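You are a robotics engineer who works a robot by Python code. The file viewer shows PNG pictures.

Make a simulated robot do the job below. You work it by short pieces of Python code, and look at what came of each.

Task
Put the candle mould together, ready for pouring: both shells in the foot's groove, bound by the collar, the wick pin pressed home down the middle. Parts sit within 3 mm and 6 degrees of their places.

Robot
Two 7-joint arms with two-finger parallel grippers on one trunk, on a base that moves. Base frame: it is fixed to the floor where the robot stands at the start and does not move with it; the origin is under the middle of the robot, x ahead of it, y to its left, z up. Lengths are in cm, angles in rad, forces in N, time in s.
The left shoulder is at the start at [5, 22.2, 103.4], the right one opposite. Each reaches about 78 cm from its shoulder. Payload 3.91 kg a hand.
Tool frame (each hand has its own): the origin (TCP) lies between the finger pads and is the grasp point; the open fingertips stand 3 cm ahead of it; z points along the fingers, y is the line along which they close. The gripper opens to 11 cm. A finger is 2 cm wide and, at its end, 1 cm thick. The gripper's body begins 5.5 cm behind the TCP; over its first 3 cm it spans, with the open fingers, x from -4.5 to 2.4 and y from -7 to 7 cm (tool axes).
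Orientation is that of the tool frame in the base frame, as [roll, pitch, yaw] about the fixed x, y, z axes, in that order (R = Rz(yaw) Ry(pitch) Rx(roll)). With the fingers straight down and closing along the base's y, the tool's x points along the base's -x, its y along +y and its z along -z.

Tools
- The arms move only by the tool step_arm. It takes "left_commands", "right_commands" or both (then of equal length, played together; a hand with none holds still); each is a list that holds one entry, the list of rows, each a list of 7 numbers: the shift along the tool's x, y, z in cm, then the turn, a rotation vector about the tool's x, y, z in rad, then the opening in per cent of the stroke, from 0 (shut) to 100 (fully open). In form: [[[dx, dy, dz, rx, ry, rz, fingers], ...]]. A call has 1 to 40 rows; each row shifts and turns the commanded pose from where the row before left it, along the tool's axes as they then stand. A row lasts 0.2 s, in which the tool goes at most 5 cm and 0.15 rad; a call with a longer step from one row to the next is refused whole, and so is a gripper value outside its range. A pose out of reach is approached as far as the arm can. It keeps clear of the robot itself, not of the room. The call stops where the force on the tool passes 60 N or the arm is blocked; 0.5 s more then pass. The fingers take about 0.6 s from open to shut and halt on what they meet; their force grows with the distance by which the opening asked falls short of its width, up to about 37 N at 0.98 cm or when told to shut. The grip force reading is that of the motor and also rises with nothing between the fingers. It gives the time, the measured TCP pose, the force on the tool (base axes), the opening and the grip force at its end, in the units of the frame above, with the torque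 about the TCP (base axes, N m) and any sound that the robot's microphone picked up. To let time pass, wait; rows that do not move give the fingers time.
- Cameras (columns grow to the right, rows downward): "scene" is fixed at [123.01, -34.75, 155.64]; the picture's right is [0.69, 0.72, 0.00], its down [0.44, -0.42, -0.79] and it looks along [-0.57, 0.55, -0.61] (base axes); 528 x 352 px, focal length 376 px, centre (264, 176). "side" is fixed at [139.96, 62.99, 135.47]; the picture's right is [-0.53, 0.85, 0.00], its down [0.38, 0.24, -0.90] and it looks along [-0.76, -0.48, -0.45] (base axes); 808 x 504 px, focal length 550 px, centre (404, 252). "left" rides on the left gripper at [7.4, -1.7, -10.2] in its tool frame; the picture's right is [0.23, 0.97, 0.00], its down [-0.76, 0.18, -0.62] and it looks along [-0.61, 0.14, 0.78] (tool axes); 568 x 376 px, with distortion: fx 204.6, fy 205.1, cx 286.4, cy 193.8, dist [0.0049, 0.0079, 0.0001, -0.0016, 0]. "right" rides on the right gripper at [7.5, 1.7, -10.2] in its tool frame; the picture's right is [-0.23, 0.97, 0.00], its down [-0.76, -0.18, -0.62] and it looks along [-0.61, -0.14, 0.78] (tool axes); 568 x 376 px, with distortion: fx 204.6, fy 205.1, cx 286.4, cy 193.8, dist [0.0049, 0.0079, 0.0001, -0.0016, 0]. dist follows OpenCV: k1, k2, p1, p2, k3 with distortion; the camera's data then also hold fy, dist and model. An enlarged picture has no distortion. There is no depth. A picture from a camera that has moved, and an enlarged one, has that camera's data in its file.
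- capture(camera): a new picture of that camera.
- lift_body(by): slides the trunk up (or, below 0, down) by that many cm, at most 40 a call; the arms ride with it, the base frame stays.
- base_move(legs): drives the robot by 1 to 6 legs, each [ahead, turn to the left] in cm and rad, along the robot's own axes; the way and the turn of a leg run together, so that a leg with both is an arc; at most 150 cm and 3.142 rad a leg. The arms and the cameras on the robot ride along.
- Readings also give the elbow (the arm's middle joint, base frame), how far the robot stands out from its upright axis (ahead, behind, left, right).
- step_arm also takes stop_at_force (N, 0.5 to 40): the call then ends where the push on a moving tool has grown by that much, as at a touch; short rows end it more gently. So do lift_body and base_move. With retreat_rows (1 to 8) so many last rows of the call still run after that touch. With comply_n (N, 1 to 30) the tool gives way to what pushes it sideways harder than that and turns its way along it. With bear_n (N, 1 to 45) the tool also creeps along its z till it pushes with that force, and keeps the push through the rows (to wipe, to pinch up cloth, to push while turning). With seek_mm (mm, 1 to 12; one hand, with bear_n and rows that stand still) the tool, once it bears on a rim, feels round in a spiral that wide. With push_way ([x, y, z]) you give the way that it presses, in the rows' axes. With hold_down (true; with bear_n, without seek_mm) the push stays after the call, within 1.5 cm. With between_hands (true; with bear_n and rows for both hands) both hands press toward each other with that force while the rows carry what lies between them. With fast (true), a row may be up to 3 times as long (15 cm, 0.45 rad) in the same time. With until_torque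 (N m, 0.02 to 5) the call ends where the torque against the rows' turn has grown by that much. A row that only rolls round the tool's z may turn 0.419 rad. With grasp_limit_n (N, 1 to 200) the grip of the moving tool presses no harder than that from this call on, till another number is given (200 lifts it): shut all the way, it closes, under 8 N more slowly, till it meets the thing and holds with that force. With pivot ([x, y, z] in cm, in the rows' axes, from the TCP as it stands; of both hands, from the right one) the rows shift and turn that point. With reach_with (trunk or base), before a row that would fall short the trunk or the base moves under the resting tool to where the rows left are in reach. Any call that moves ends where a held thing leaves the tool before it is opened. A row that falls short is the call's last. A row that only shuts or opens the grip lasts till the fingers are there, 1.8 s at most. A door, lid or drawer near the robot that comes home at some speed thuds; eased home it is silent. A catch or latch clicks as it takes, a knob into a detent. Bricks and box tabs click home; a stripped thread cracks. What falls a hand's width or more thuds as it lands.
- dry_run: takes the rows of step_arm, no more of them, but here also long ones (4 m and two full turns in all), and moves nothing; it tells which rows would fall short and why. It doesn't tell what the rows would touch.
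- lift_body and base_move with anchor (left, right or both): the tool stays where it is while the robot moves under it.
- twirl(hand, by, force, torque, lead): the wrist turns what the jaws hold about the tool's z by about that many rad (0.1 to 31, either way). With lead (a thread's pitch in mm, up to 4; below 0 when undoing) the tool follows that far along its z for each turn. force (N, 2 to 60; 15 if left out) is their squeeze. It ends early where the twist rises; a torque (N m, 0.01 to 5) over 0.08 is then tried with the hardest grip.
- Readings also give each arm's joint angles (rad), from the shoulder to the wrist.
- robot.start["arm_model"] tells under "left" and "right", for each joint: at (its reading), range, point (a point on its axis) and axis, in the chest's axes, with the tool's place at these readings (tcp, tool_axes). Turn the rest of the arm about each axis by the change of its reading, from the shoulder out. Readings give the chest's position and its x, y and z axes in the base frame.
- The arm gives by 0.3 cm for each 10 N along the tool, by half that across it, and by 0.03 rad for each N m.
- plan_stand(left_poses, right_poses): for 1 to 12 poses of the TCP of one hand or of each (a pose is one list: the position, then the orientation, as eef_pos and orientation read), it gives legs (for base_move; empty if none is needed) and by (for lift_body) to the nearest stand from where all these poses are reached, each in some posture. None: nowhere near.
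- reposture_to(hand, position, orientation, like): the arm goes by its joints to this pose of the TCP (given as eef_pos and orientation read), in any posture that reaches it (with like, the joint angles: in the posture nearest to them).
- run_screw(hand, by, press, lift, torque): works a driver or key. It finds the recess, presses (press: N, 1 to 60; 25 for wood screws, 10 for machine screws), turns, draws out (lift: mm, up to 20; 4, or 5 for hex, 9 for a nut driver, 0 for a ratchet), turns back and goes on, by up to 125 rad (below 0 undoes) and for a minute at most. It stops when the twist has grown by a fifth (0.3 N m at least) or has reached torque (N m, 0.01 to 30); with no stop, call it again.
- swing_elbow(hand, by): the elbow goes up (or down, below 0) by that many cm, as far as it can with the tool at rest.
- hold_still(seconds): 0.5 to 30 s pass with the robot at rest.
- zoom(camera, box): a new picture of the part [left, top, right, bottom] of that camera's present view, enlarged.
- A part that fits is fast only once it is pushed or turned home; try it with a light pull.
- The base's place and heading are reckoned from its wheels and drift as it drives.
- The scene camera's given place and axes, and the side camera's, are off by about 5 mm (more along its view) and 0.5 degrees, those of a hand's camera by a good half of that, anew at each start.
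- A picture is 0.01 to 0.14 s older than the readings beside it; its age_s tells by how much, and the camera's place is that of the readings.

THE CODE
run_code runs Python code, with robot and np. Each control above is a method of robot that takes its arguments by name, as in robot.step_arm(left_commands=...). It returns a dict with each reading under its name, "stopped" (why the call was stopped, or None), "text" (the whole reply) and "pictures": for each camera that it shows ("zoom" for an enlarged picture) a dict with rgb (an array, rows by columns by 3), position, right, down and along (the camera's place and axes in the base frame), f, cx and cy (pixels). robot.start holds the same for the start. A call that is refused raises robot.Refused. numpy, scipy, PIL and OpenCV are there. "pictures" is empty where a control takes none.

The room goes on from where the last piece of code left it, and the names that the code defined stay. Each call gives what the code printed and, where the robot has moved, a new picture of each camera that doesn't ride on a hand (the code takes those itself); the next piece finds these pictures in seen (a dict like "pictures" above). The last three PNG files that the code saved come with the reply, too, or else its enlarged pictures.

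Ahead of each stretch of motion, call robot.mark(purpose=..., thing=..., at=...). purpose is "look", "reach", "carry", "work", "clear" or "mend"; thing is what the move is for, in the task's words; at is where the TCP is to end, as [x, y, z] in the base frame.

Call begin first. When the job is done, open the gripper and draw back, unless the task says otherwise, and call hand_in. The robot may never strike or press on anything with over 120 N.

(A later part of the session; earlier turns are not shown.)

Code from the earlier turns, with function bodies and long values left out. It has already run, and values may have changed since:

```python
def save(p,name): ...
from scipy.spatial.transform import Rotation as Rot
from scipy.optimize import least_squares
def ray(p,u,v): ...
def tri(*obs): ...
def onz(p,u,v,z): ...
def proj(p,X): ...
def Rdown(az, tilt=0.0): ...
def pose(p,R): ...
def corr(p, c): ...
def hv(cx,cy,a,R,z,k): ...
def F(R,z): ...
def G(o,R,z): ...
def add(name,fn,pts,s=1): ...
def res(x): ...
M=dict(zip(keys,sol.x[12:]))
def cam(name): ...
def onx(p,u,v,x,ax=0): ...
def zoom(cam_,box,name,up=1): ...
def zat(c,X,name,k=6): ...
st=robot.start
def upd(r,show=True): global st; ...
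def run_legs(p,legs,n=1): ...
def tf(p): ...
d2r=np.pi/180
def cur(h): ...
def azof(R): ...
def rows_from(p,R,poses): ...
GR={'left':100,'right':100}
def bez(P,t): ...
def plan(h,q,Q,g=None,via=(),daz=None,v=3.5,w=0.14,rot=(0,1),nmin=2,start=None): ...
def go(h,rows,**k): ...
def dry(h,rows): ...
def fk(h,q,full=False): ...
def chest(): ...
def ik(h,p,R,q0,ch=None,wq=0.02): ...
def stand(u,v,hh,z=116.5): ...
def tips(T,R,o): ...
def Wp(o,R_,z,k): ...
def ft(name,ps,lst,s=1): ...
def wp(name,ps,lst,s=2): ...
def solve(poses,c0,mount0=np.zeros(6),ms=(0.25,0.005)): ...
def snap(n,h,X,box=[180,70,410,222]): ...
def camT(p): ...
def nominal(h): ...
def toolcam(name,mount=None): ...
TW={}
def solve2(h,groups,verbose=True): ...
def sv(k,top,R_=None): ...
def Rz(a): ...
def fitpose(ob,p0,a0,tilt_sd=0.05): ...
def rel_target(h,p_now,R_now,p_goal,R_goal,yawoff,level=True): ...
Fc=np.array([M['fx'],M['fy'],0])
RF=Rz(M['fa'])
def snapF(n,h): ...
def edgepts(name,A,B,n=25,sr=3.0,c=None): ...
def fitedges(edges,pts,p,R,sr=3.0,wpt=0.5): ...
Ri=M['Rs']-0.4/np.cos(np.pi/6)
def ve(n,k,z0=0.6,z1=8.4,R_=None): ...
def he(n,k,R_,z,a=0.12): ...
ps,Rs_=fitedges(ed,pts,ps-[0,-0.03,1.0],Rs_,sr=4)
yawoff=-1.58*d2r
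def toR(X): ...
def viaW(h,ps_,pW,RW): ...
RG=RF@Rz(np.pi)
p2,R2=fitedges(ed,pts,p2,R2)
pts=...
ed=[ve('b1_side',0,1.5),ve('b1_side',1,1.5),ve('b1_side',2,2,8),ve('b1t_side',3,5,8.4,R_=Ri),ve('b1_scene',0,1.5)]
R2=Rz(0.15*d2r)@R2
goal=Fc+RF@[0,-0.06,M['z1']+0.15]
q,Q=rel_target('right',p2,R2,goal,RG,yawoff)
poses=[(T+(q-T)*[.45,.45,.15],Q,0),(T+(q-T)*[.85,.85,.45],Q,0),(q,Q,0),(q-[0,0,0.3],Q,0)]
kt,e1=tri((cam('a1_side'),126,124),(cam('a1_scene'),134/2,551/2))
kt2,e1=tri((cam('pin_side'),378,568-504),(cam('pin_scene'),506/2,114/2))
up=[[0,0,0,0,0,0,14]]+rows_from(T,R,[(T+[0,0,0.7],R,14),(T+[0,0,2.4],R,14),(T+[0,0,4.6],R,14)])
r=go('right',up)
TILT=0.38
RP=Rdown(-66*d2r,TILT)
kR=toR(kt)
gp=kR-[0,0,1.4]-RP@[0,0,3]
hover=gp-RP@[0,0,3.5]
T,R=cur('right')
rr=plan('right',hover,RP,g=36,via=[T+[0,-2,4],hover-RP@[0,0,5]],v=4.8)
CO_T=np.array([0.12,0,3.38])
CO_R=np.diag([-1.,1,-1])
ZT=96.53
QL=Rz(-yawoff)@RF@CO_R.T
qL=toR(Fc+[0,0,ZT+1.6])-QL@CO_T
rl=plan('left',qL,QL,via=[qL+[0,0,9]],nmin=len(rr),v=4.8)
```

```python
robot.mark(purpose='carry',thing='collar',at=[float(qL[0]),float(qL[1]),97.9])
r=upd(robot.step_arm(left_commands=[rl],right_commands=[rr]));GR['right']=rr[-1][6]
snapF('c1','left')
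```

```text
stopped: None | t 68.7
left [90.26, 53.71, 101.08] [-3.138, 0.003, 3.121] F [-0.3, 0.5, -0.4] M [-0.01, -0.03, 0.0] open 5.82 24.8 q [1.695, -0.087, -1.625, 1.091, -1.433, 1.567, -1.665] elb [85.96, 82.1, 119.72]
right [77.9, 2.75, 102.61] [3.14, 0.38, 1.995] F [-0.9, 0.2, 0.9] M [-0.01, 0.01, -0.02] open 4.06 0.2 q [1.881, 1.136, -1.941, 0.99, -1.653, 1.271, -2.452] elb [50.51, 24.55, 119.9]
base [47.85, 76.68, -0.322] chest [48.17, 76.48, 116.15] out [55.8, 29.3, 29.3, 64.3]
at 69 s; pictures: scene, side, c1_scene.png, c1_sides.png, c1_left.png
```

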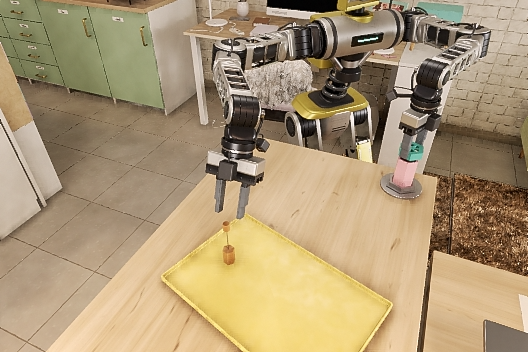

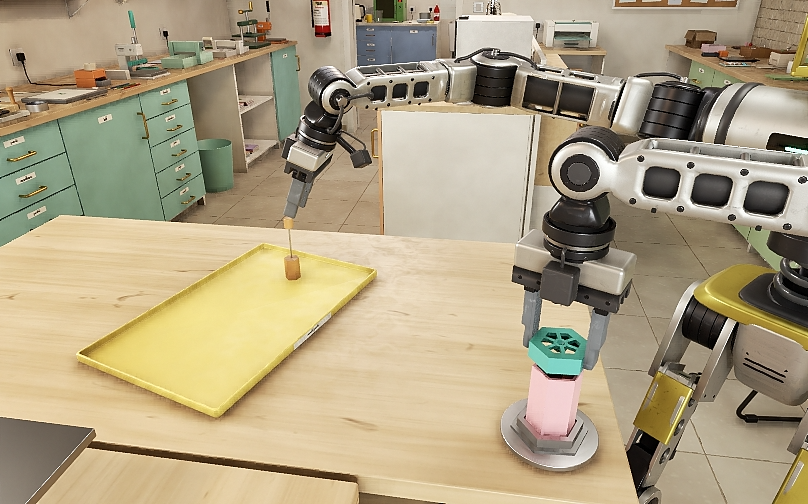

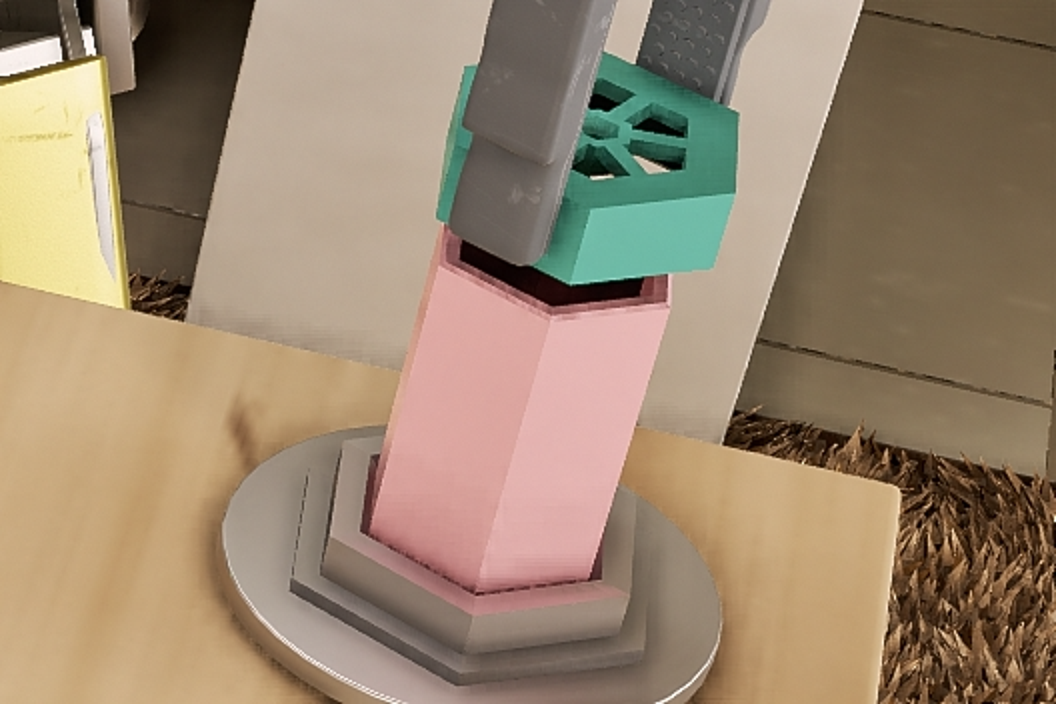

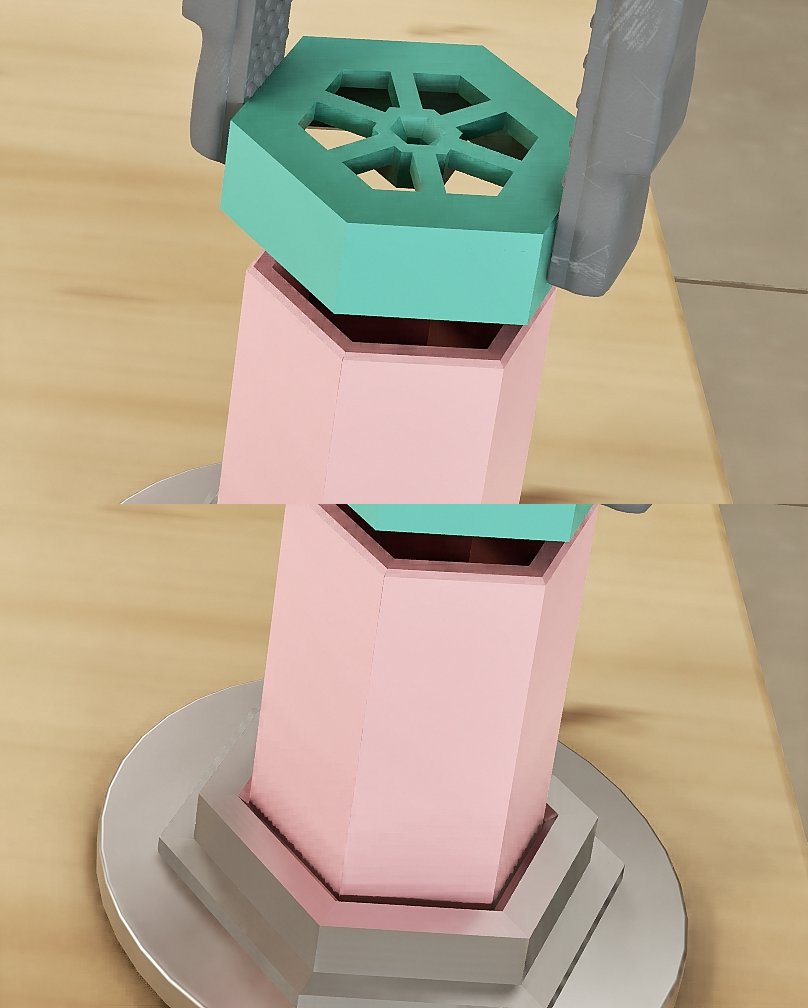

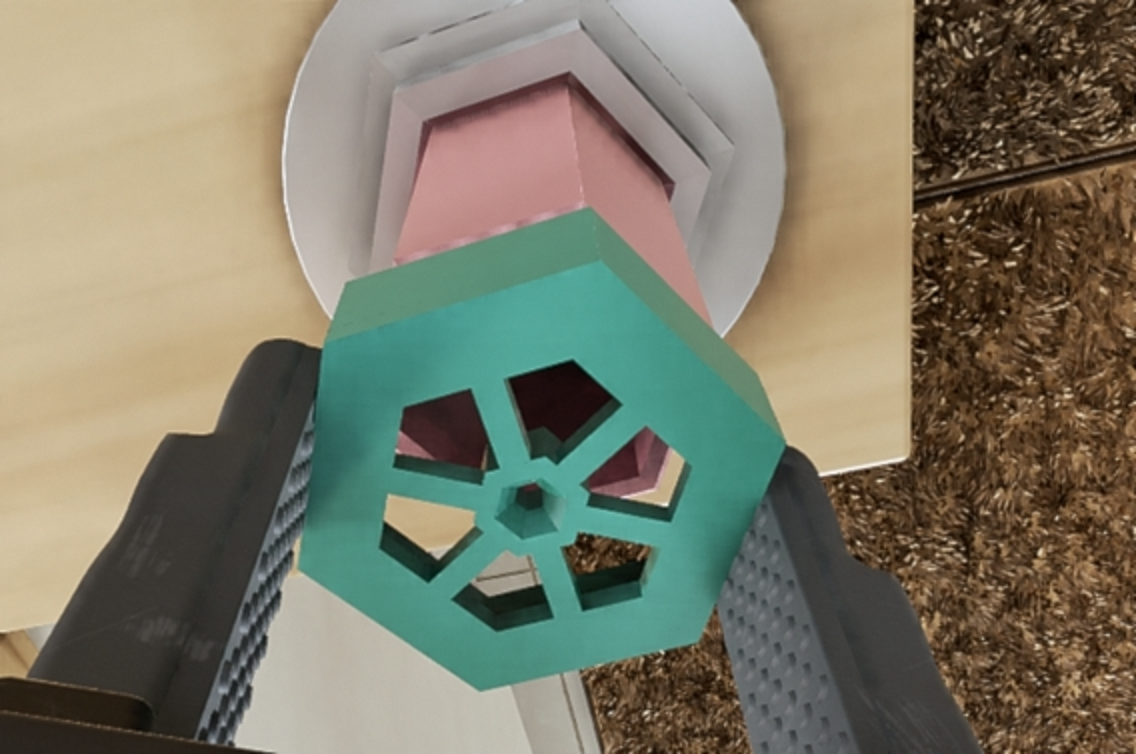

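```python
HC=M['zc']-M['z0']
def cv(k,top): return hv(0,0,0,M['Rc'],HC*top,k)
n,m='c1t_side','c1_scene'
pts=[(n,cv(0,1),346,222),(n,cv(1,1),543,234),(n,cv(3,1),483,45),(n,cv(4,1),303,36),(n,cv(5,1),230,120),(n,cv(0,0),335,313),(n,cv(1,0),528,325),(n,cv(5,0),220,209),
 (m,cv(0,1),736,193),(m,cv(1,1),739,112),(m,cv(3,1),465,67),(m,cv(5,1),590,209),(m,cv(0,0),713,268),(m,cv(5,0),571,285),(m,cv(4,0),436,217)]
pc_,Rc_=fitpose(pts,Fc+[0,0,98],M['fa'])
Rc=M['Rc']
ed=[he(n,k,Rc,HC) for k in (5,0,3)]+[he(n,2,Rc,HC,0.25),he(n,5,Rc,0),he(n,0,Rc,0),he(m,5,Rc,HC),he(m,0,Rc,HC),he(m,5,Rc,0),he(m,1,Rc,HC)]
pc_,Rc_=fitedges(ed,pts,pc_,Rc_,wpt=1.5)
print('shells')
ed=[ve(n,1,5,8.5),ve(n,2,5,8.3),ve(n,5,5,8.5),ve('c1_side',1,1.5),ve('c1_side',2,2),ve('c1_side',5,1.5),ve(m,0,1.5),ve(m,5,1.5),ve(m,3,2,7.5)]
pt_,Rt_=fitedges(ed,[(n,sv(0,1),343,358),(n,sv(1,1),502,367),(m,sv(0,1),669,307),(m,sv(5,1),551,321)],Fc+[0,0,87.56],RF)
print(RF.T@(pt_+Rt_@[0,0,9]-Fc))
```

```text
pose [88.783 50.782 97.848] yaw -3.03 axis [-0.003  0.002  1.   ] res [ 0.6  1.6 -0.1  0.2 -0.4  0.9 -0.1  1.   0.7  1.4 -0.8 -1.  -0.6 -2.1  0.4 -1.7 -0.1  0.2  0.1  0.3  0.2 -0.7  0.4  0.4  0.2 -0.5 -0.5 -0.8  0.2 -0. ]
edge res [(25, -0.61), (25, -0.52), (25, 0.21), (25, 0.23), (25, 1.61), (25, 2.14), (25, -0.12), (25, -0.04), (25, 1.05), (25, -0.08)]
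in foot frame [ 0.136 -0.083 97.851] yaw -0.19 axis [-0.003  0.006  1.   ]
shells
edge res [(20, 0.11), (25, 0.02), (4, -3.33), (25, 0.11), (25, 0.0), (5, -3.35), (25, 0.29), (25, -0.37), (24, 0.88)]
in foot frame [-0.004  0.011 87.585] yaw -0.39 axis [0.    0.001 1.   ]
[-0.004  0.023 96.585]
at 69 s; pictures: none, as the robot has not moved
```

```python
OFFS=CO_T
Rc_=Rz(M['fa']-0.15*d2r)@Rot.from_rotvec([-0.003,-0.003,0]).as_matrix();print((RF.T@Rc_)[:,2])
q,Q=rel_target('left',pc_,Rc_,Fc+RF@[0,0.01,96.8],RF,yawoff);print(q,azof(Q)/d2r,Q[:,2])
T,R=cur('left')
poses=[(T+(q-T)*[.7,.7,.45],Q,0),(q,Q,0),(q-[0,0,0.3],Q,0)]
r=go('left',rows_from(T,R,poses),stop_at_force=8)
robot.mark(purpose='work',thing='collar',at=[float(q[0]),float(q[1]),float(q[2]-1.85)])
r=go('left',[[0,0,0,0,0,0,0]]*7,bear_n=10)
snapF('c2','left')
```

```text
[-0.003  0.003  1.   ]
[ 90.136  53.796 100.028] -1.0301317522672548 [-0.    -0.001 -1.   ]
stop: None | t 69.8 left [90.26 53.88 99.61] az -1.24 z [-0.004  0.004 -1.   ] F [-0.5, 0.1, -0.2] M [-0.03, -0.02, 0.01] open 5.82 25.3 q [1.672, -0.086, -1.639, 1.1, -1.443, 1.552, -1.66] chest [48.16, 76.47, 116.15]
    ["left joints allow a turn about the tool's z of: [1.222, -4.712]"]
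stop: None | t 71.5 left [90.29 53.85 98.08] az -1.24 z [-0.002  0.003 -1.   ] F [-0.7, 0.7, 10.1] M [0.09, 0.02, 0.02] open 5.82 25.4 q [1.642, -0.087, -1.656, 1.098, -1.463, 1.524, -1.66] chest [48.05, 76.52, 116.2]
    ['left_mean force: [0.08, -0.24, 3.96]', 'right_mean force: [0.03, -0.02, -0.03]', "left joints allow a turn about the tool's z of: [1.222, -4.712]"]
at 72 s; pictures: scene, side, c2_scene.png, c2_sides.png, c2_left.png
```

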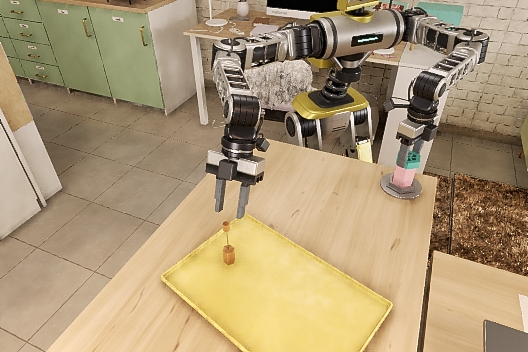

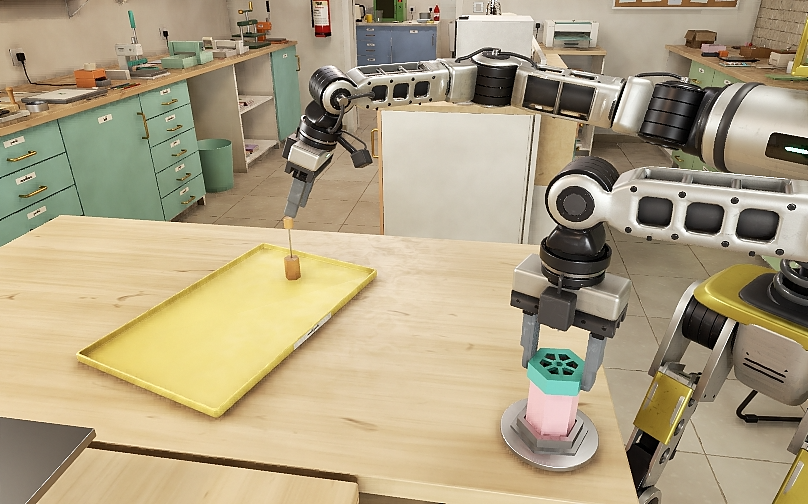

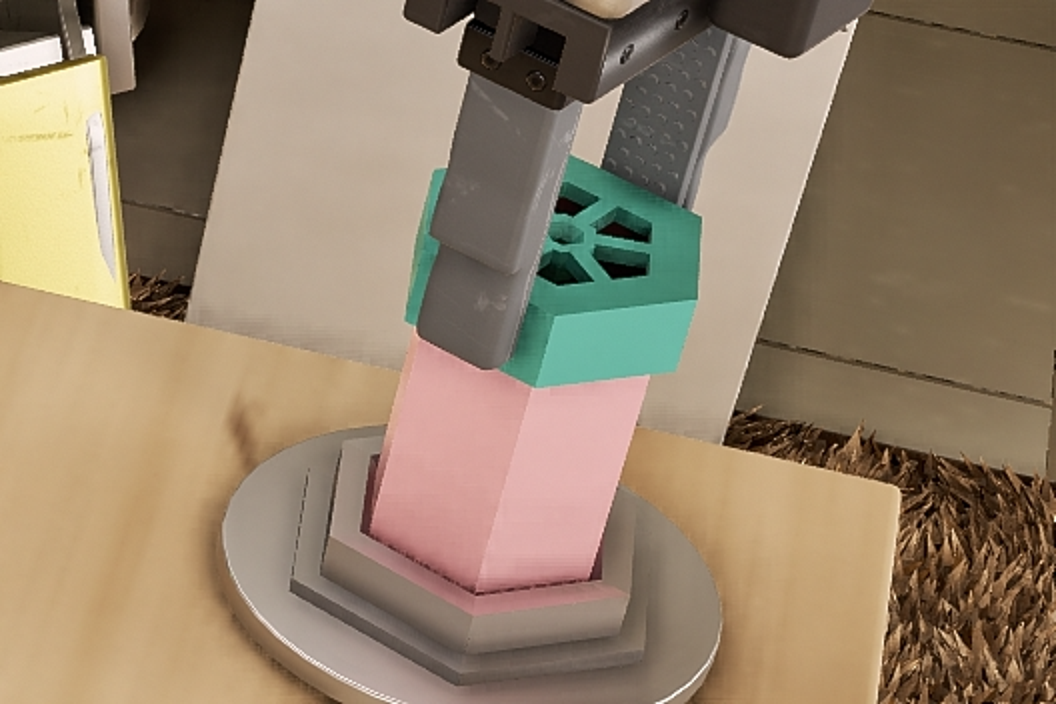

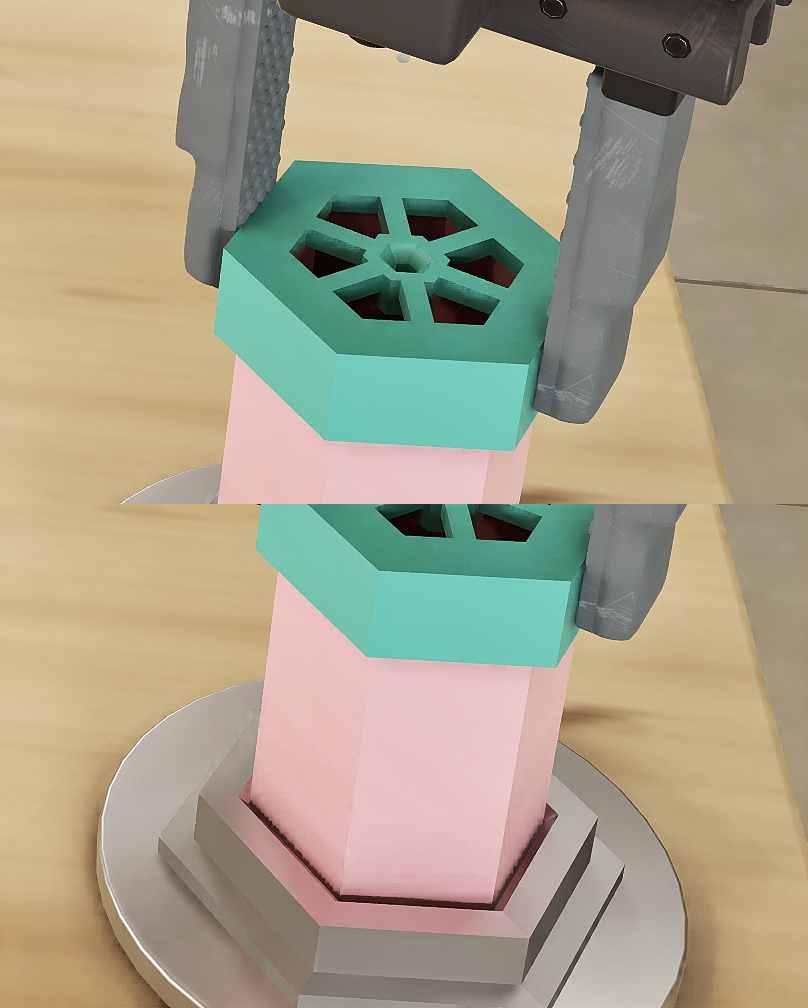

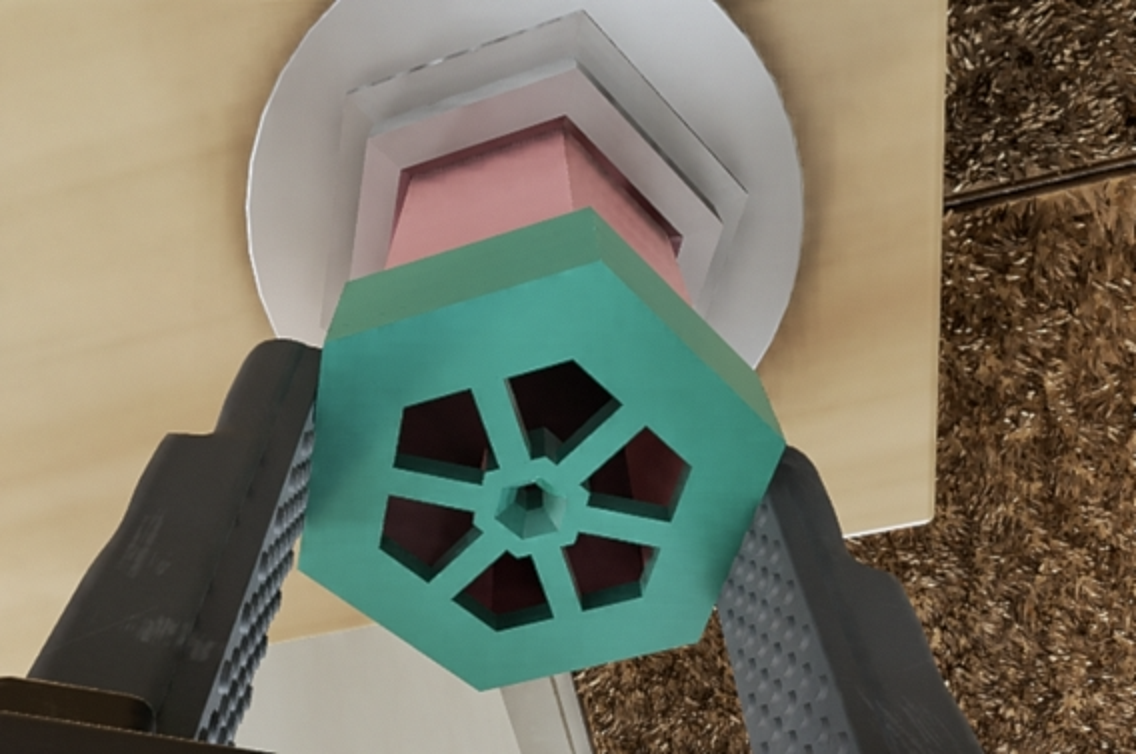

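```python
n,m='c2t_side','c2_scene'
pts=[(n,cv(0,1),337,353),(n,cv(1,1),528,364),(n,cv(3,1),470,169),(n,cv(4,1),295,160),(n,cv(5,1),223,247),(n,cv(0,0),327,439),(n,cv(1,0),515,450),(n,cv(5,0),214,333),
 (m,cv(0,1),696,299),(m,cv(1,1),701,216),(m,cv(3,1),433,171),(m,cv(5,1),554,315),(m,cv(0,0),675,371),(m,cv(5,0),536,388),(m,cv(4,0),405,319)]
pc_,Rc_=fitpose(pts,Fc+[0,0,95],M['fa'])
ed=[he(n,k,Rc,HC) for k in (5,0,3)]+[he(n,2,Rc,HC,0.25),he(n,5,Rc,-0.05),he(n,0,Rc,-0.05),he(m,5,Rc,HC),he(m,0,Rc,HC),he(m,5,Rc,-0.05),he(m,1,Rc,HC)]
pc_,Rc_=fitedges(ed,pts,pc_,Rc_,wpt=1.0);print('collar top',pc_[2]+HC)
snap('n1','right',kt+[0,0,0])
```

```text
pose [88.613 50.89  94.878] yaw -2.89 axis [-0.002 -0.003  1.   ] res [ 0.2  0.8  0.8 -0.1  0.2  0.4 -0.6  1.   0.8  1.8 -1.4 -0.5 -0.6 -1.2  0.3 -1.9  0.5  0.1  0.1  0.3 -0.  -0.7  0.4  0.7  0.3 -0.6 -0.6 -0.4 -0.3  0.4]
edge res [(25, 0.0), (25, 0.02), (25, 0.04), (25, 0.02), (25, -0.05), (25, 0.03), (25, 0.07), (25, 0.1), (25, -0.06), (25, -0.07)]
in foot frame [-0.031  0.022 94.887] yaw -0.14 axis [0.    0.001 1.   ]
collar top 96.84140203127909
at 72 s; pictures: n1_side.png, n1_scene.png, n1_right.png
```

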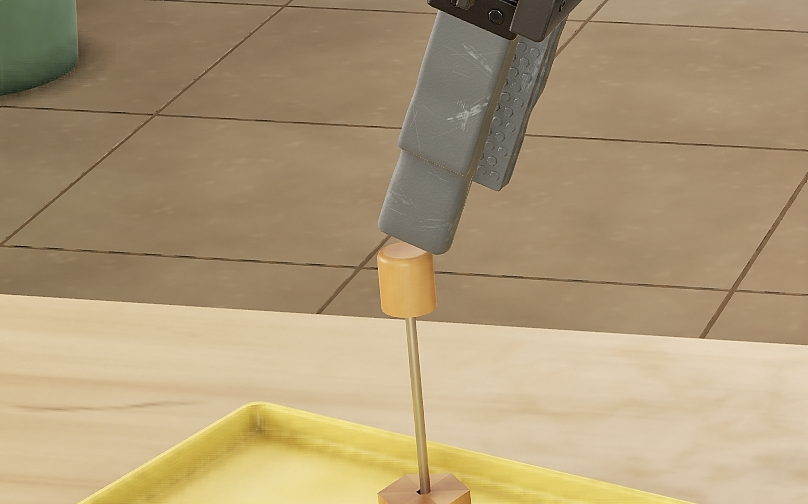

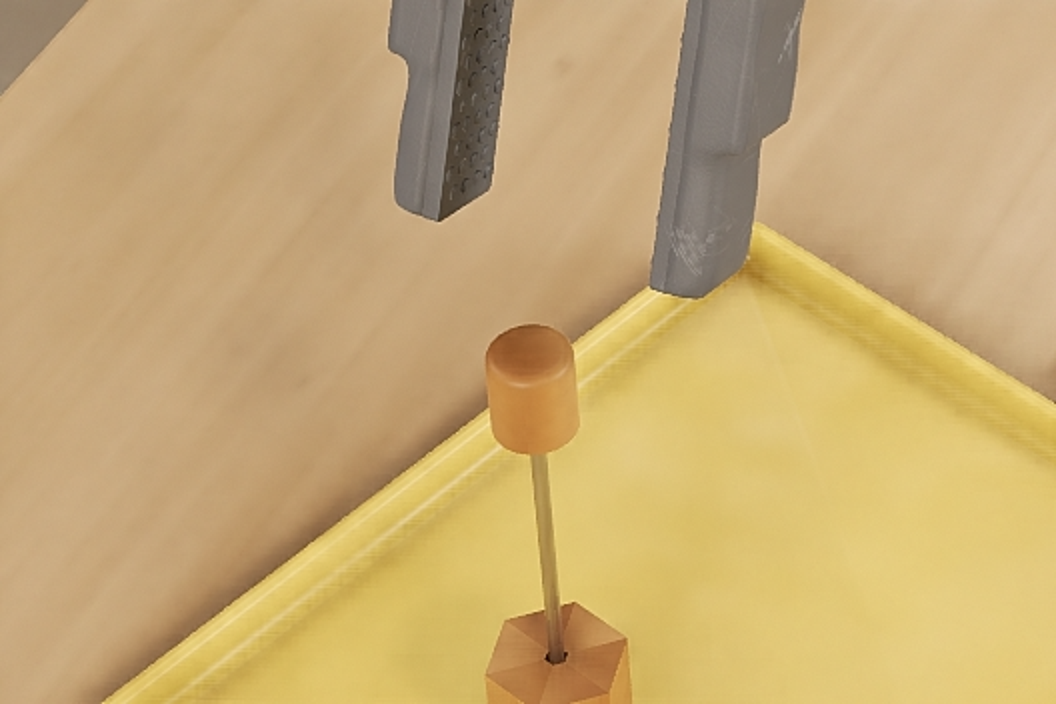

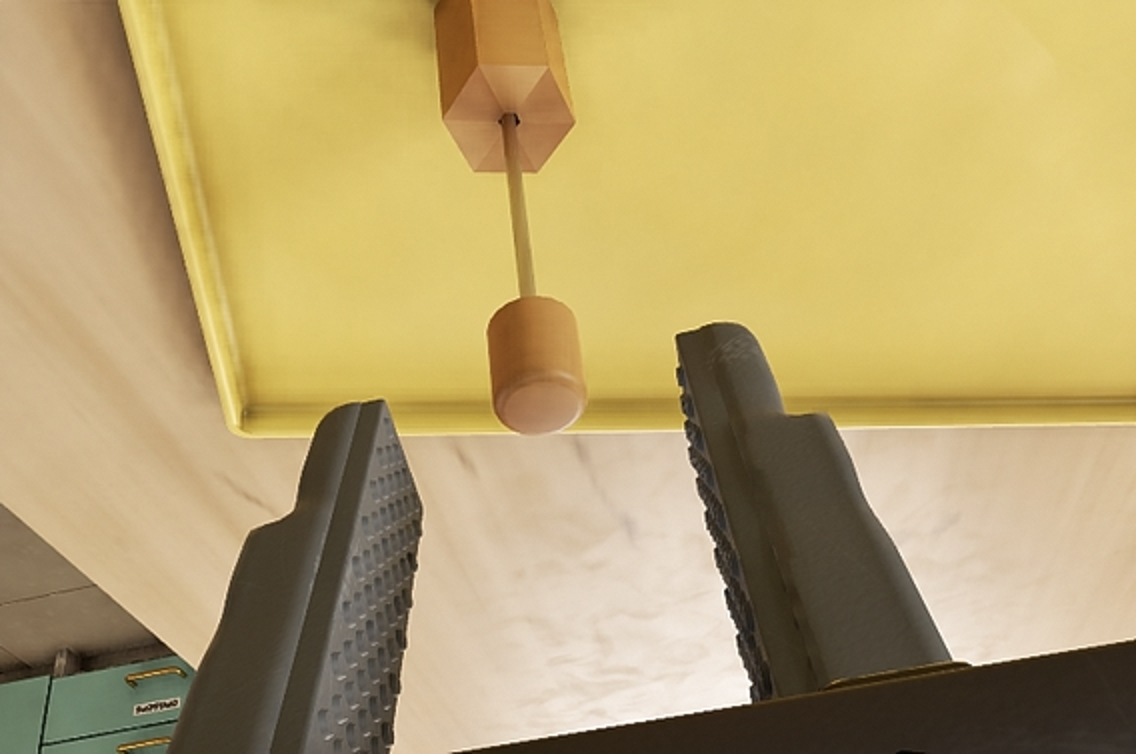

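```python
ft('n1_side','n1',[(-1,1,500,192)])
ft('n1_scene','n1',[(-1,-1,440,222),(-1,1,490,190),(1,-1,650,287)],2)
ft('n1_right','n1',[(-1,1,384,399),(-1,-1,423,510),(1,1,675,335)],2)
wp('n1_right','n1',[(kt,540,406),([M['px'],M['py'],M['zh']],510,121)])
solve2('right',[['r0'],['q1','q2'],['a1','n1']])
Tw,Rw=TW['n1'];print('knob top in tool',Rw.T@(kt-Tw))
T,R=cur('left');park=np.array([93,76,108.])
robot.mark(purpose='clear',thing='collar',at=[float(x) for x in park])
GR['left']=75
rows=[[0,0,0,0,0,0,75]]+plan('left',park,R,via=[T+[0,0,6],T+[0,0,10]],v=4)
r=go('left',rows)
pax=kt-np.array([M['px']+0.0,M['py']+0.02,M['zh']]);pax/=np.linalg.norm(pax)
q,Q=viaW('right','n1',kt-1.35*pax-Rw@[0.2,0,3],Rw);print(q,gp)
assert np.linalg.norm(q-gp)<0.8
robot.mark(purpose='reach',thing='wick pin',at=[float(x) for x in q])
r=go('right',plan('right',q,Q,g=27,v=1.5))
snap('n2','right',kt+[0,0,-1])
```

```text
mount [-0.496 -0.309 -0.145] [-0.001 -0.121  0.195] e,w [0.08  0.935] rms 0.7044844998761455
  r0 off [-0.  0.  0.] [ 0.  0. -0.] T [ 39.4   -8.5  113.44] az -0.03 [-0.001 -0.    -1.   ]
  q1 off [-0.058 -0.761  0.396] [ 0.061 -0.001  0.193] T [ 87.392   9.199 101.426] az -121.54 [ 0.002 -0.    -1.   ]
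  q2 off [ 0.009 -0.606  0.337] [ 0.039 -0.049  0.089] T [87.519  9.264 95.927] az -121.53 [ 0.001 -0.003 -1.   ]
  a1 off [-2.71  -2.484  0.499] [-0.066 -0.037 -1.521] T [ 75.47    8.136 100.439] az -164.22 [ 0.001  0.006 -1.   ]
  n1 off [-2.841 -2.439  0.369] [-0.069 -0.043 -1.542] T [ 74.949   0.521 102.939] az -67.12 [ 0.147 -0.343 -0.928]
   q2_right (-1, -1) [0.02  1.836]
   a1_right [78.72   6.492 95.576] [-1.408  1.99 ]
   n1_right (-1, -1) [-0.91  -1.947]
knob top in tool [-0.763 -0.131  4.99 ]
stop: None | t 75.3 left [ 92.81  76.11 107.48] az -1.24 z [-0.002  0.001 -1.   ] F [0.4, -0.5, 0.2] M [0.01, 0.01, -0.02] open 8.22 0.0 q [1.81, 0.661, -1.539, 1.791, -1.344, 1.702, -1.693] chest [48.05, 76.58, 116.35]
    ["left joints allow a turn about the tool's z of: [1.222, -5.061]"]
[78.369  1.406 99.73 ] [78.333  1.752 99.523]
stop: None | t 76.4 right [78.54  1.35 99.68] az -65.72 z [ 0.153 -0.336 -0.929] F [0.7, 0.8, 0.2] M [-0.01, -0.03, 0.01] open 2.93 0.0 q [1.782, 1.082, -1.932, 0.86, -1.602, 1.194, -2.513] chest [48.06, 76.56, 116.35]
    ["right joints allow a turn about the tool's z of: [5.411, -0.349]"]
at 76 s; pictures: scene, side, n2_side.png, n2_scene.png, n2_right.png
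```

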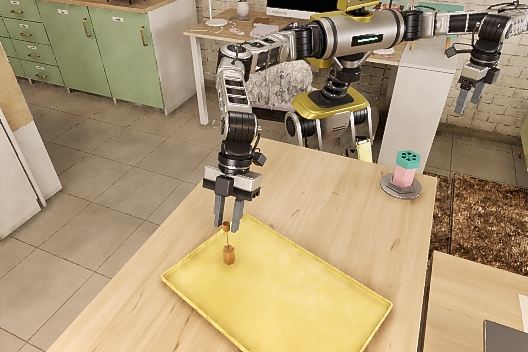

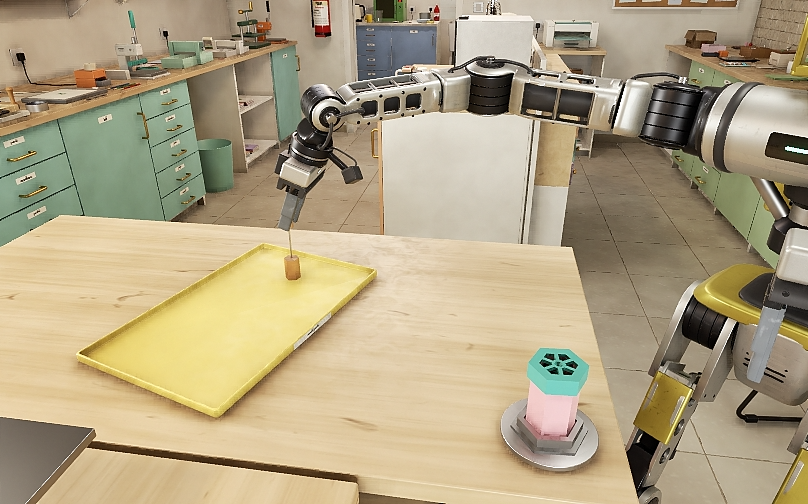

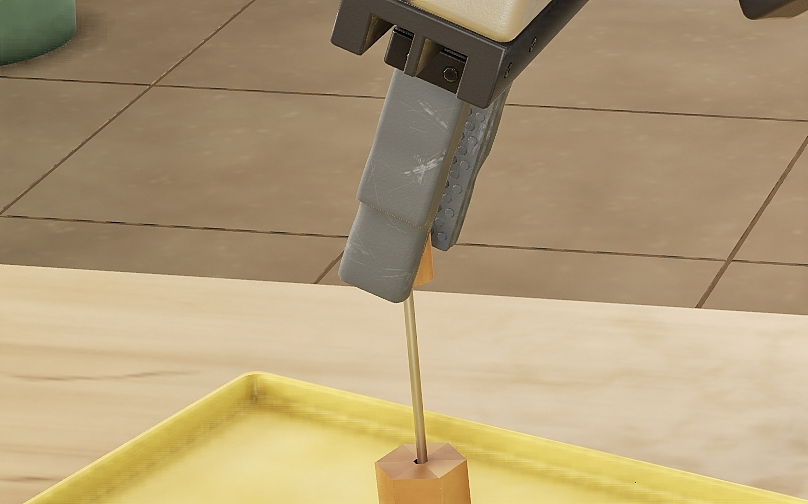

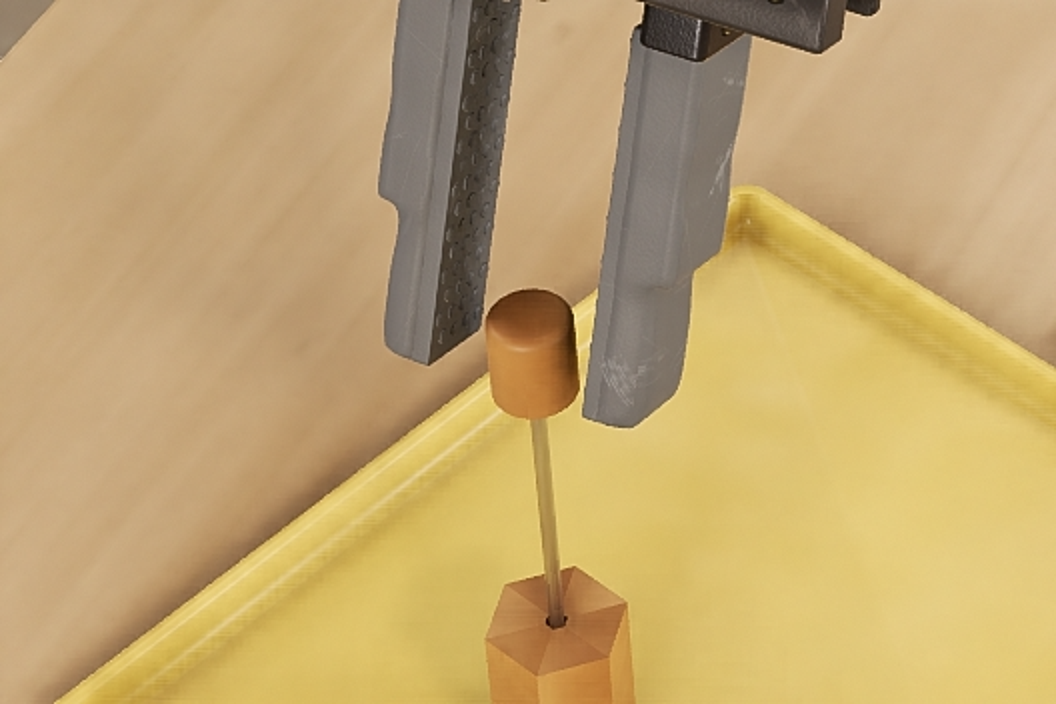

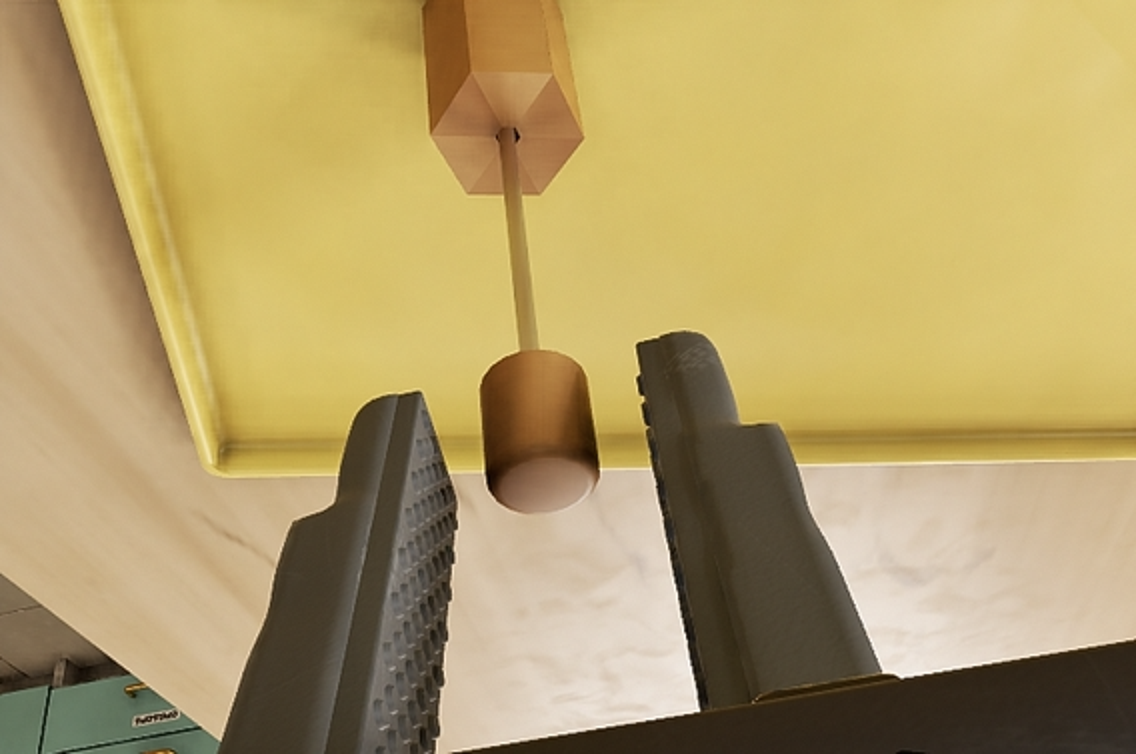

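```python
ft('n2_side','n2',[(-1,1,446,252)])
ft('n2_scene','n2',[(-1,-1,428,366),(-1,1,479,333),(1,-1,582,416)],2)
ft('n2_right','n2',[(-1,1,420,391),(-1,-1,457,499),(1,1,636,343)],2)
wp('n2_right','n2',[(kt,543,486),([M['px'],M['py'],M['zh']],509,136)])
solve2('right',[['r0'],['q1','q2'],['a1','n1','n2']],False)
Tw,Rw=TW['n2'];KT=Rw.T@(kt-Tw);print('knob top in tool',KT,'low finger corner under knob top',kt[2]-(Tw+Rw@[1,0,3])[2])
r=go('right',[[0,float(KT[1]),0,0,0,0,20],[0,0,0,0,0,0,0]],grasp_limit_n=35)
assert 1.2<st['right_opening']<1.7
T,R=cur('right')
PAX=Rw.T@pax
Q=Rdown(-15*d2r,TILT+0.015)
q=toR(Fc+[0,0,96.84+11.8+1.4])-Q@KT;print(q,Q@PAX)
robot.mark(purpose='carry',thing='wick pin',at=[float(q[0]),float(q[1]),99.9])
upw=Rz(-yawoff)@pax*[.5,.5,1]
lift=rows_from(T,R,[(T+upw*d,R,0) for d in (0.4,1.3,2.6,4.2)])
r=go('right',lift+[lift[-2]])
snap('n3','right',kt+[0,0,0])
```

```text
mount [-0.497 -0.302 -0.142] [ 0.037 -0.118  0.173] e,w [0.08  0.936] rms 0.6836040845482745
  r0 off [-0. -0.  0.] [-0.  0. -0.] T [ 39.4   -8.5  113.44] az -0.03 [-0.001 -0.    -1.   ]
  q1 off [-0.059 -0.761  0.396] [ 0.049 -0.021  0.172] T [ 87.391   9.199 101.426] az -121.56 [ 0.003 -0.001 -1.   ]
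  q2 off [ 0.008 -0.606  0.337] [ 0.027 -0.069  0.067] T [87.518  9.264 95.927] az -121.55 [ 0.001 -0.003 -1.   ]
  a1 off [-2.71  -2.481  0.499] [-0.107 -0.043 -1.562] T [ 75.47    8.139 100.439] az -164.26 [ 0.001  0.005 -1.   ]
  n1 off [-2.841 -2.433  0.367] [-0.105 -0.049 -1.586] T [ 74.949   0.527 102.937] az -67.17 [ 0.147 -0.344 -0.928]
  n2 off [-3.038 -2.394  0.452] [-0.108 -0.012 -1.581] T [ 75.502  -1.044 100.132] az -67.30 [ 0.144 -0.342 -0.929]
knob top in tool [-0.278 -0.019  1.767] low finger corner under knob top 1.618878674921234
stop: None | t 77.4 right [78.5   1.35 99.67] az -65.72 z [ 0.154 -0.338 -0.929] F [-0.5, -0.1, -0.2] M [0.0, -0.01, 0.01] open 1.42 36.7 q [1.784, 1.084, -1.932, 0.862, -1.602, 1.192, -2.513] chest [48.05, 76.57, 116.35]
    ["right joints allow a turn about the tool's z of: [5.411, -0.349]"]
[ 89.237  54.085 111.108] [-0.032 -0.     0.999]
stop: None | t 78.9 right [ 78.5    1.2  105.38] az -65.72 z [ 0.154 -0.338 -0.929] F [-0.1, 0.4, -0.6] M [0.01, 0.02, -0.02] open 1.41 36.8 q [1.888, 1.059, -1.902, 0.817, -1.628, 1.318, -2.559] chest [48.06, 76.56, 116.35]
    ["right joints allow a turn about the tool's z of: [5.411, -0.349]"]
at 79 s; pictures: scene, side, n3_side.png, n3_scene.png, n3_right.png
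```

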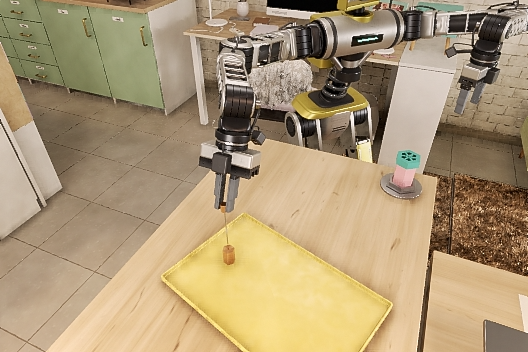

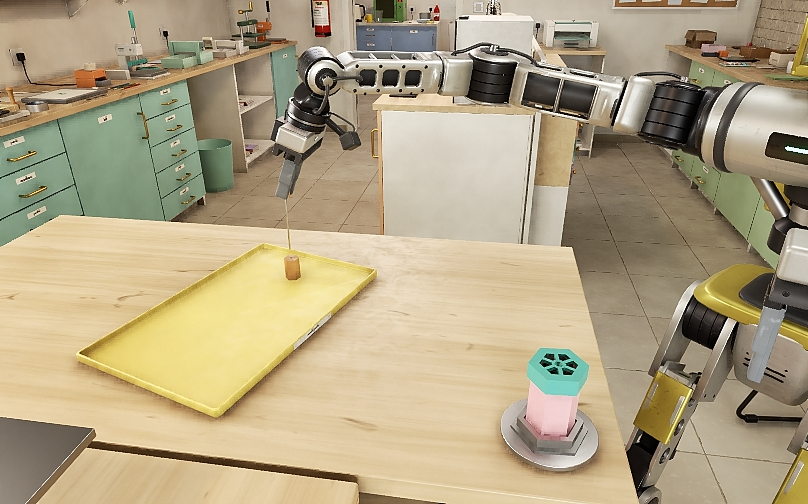

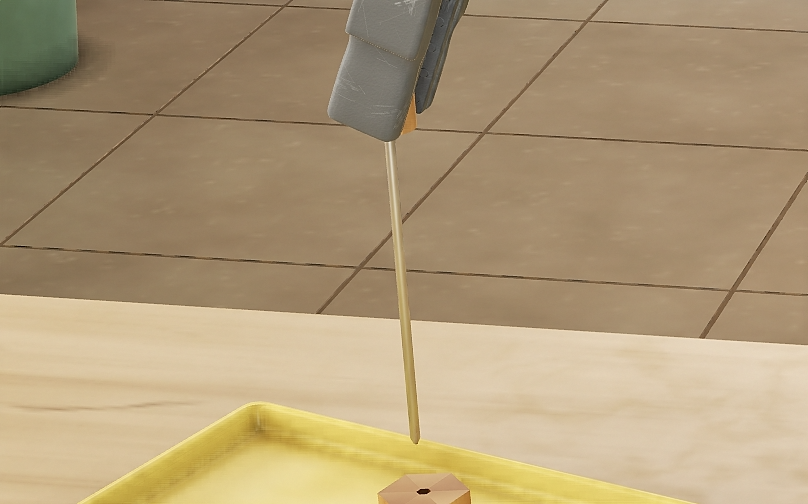

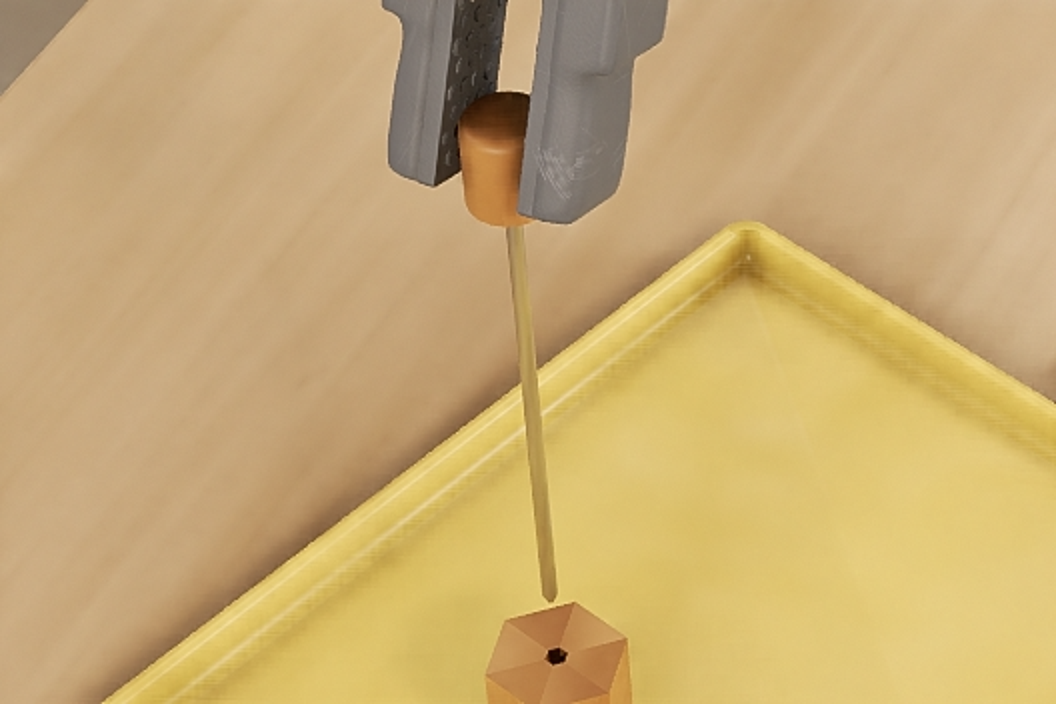

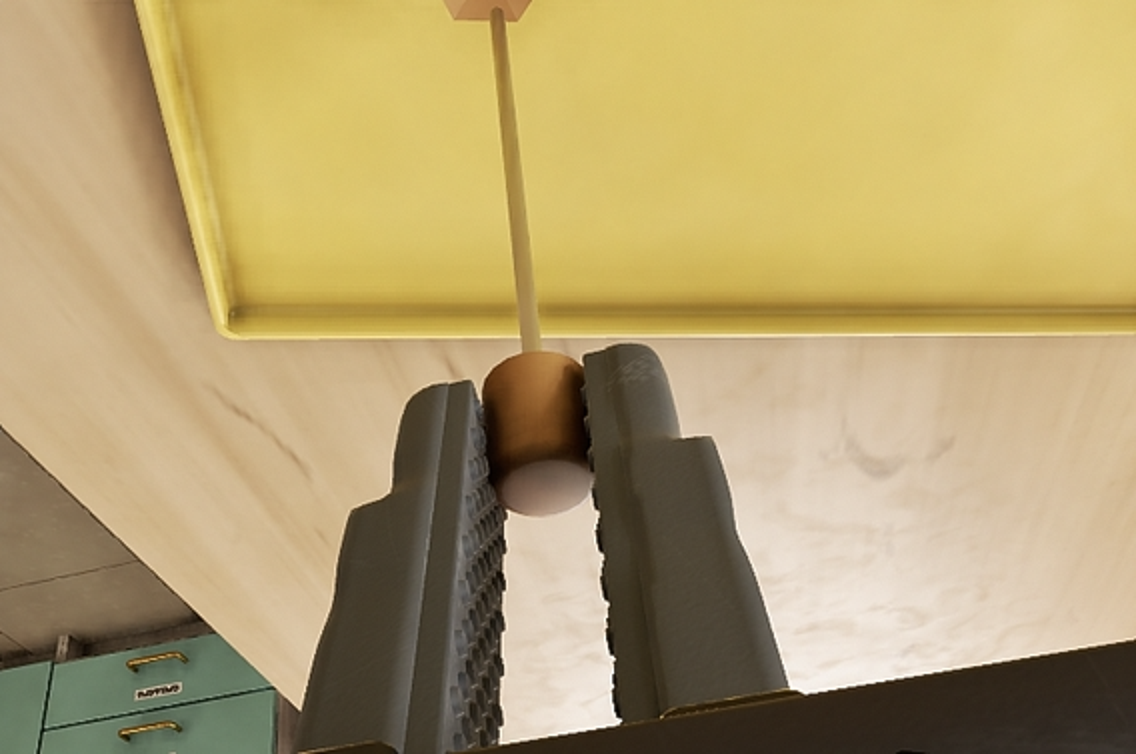

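```python
def fitpin(names,tip,ax,s0=0.6,s1=8.0,rad=0.15):
    tip=np.array(tip,float);ax=np.array(ax,float)/np.linalg.norm(ax)
    for it in range(3):
        N=[];O=[]
        for n in names:
            c=cam(n);side=np.cross(ax,tip-c['position']);side/=np.linalg.norm(side);ns=[]
            for sg in (-1,1):
                P=edgepts(n,tip+ax*s0+sg*rad*side,tip+ax*s1+sg*rad*side,n=40,sr=2.5 if 'scene' in n else 3.5)
                s=least_squares(lambda x:x[0]+x[1]*(P[:,1]-P[:,1].mean())-P[:,0],[P[:,0].mean(),0],loss='soft_l1',f_scale=0.2)
                d=[ray(c,s.x[0]+s.x[1]*dv,P[:,1].mean()+dv)[1] for dv in (-100,100)]
                nn=np.cross(*d);ns.append(nn/np.linalg.norm(nn))
            N.append((ns[0]+ns[1])/2);O.append(c['position'])
        N=np.array(N);O=np.array(O)
        ax=np.cross(N[0],N[1]);ax/=np.linalg.norm(ax)*np.sign(ax[2])
        tip[:2]=np.linalg.solve(N[:,:2],(N*O).sum(1)-N[:,2]*tip[2])
    print('tip',tip,'axis',ax);return tip,ax
tip,e=tri((cam('n3_side'),415.5,444),(cam('n3_scene'),550/2,603/2));print(tip,e)
tip,ax=fitpin(['n3_side','n3_scene'],tip,pax)
T,R=cur('right');Tw=TW['n2'][0]+Rz(yawoff)@(upw*5.5);Rw=Rz(yawoff)@R
TIP=Rw.T@(tip-Tw);PAX=Rw.T@ax;print(TIP,PAX,'length',np.linalg.norm(TIP-KT))
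def upright(Q):
    a=Q@PAX;v=np.cross(a,[0,0,1]);return Rot.from_rotvec(v/np.linalg.norm(v)*np.arcsin(np.linalg.norm(v))).as_matrix()@Q
Q=upright(Rdown(-15*d2r,TILT))
q=toR(Fc+[0,0,96.84+1.2])-Q@TIP;print(q,Q[:,2])
for dz in (0,-11): print(ik('right',q+[0,0,dz],Q,np.array([1.9,0.6,-1.7,1.7,-1.4,1.5,-2.2])))
rows=plan('right',q,Q,via=[T+[0,4,7],q+[0,-2,3]],v=4.8);dry('right',rows)
```

```text
[76.017 -2.086 92.32 ] [0.01, 0.01]
tip [76.001 -2.054 92.32 ] axis [-0.008  0.002  1.   ]
[ 3.853  0.077 12.794] [-0.366 -0.006 -0.931] length 11.77569727202313
[ 89.073  54.106 110.9  ] [ 0.352 -0.1   -0.931]
(array([ 2.001,  0.537, -1.673,  1.84 , -1.54 ,  1.471, -1.901]), np.float64(9.751569097429204e-06))
(array([ 1.787,  0.547, -1.777,  1.927, -1.801,  1.334, -1.78 ]), np.float64(1.90929086724952e-05))
19 every row is in reach
at 79 s; pictures: scene, side
```

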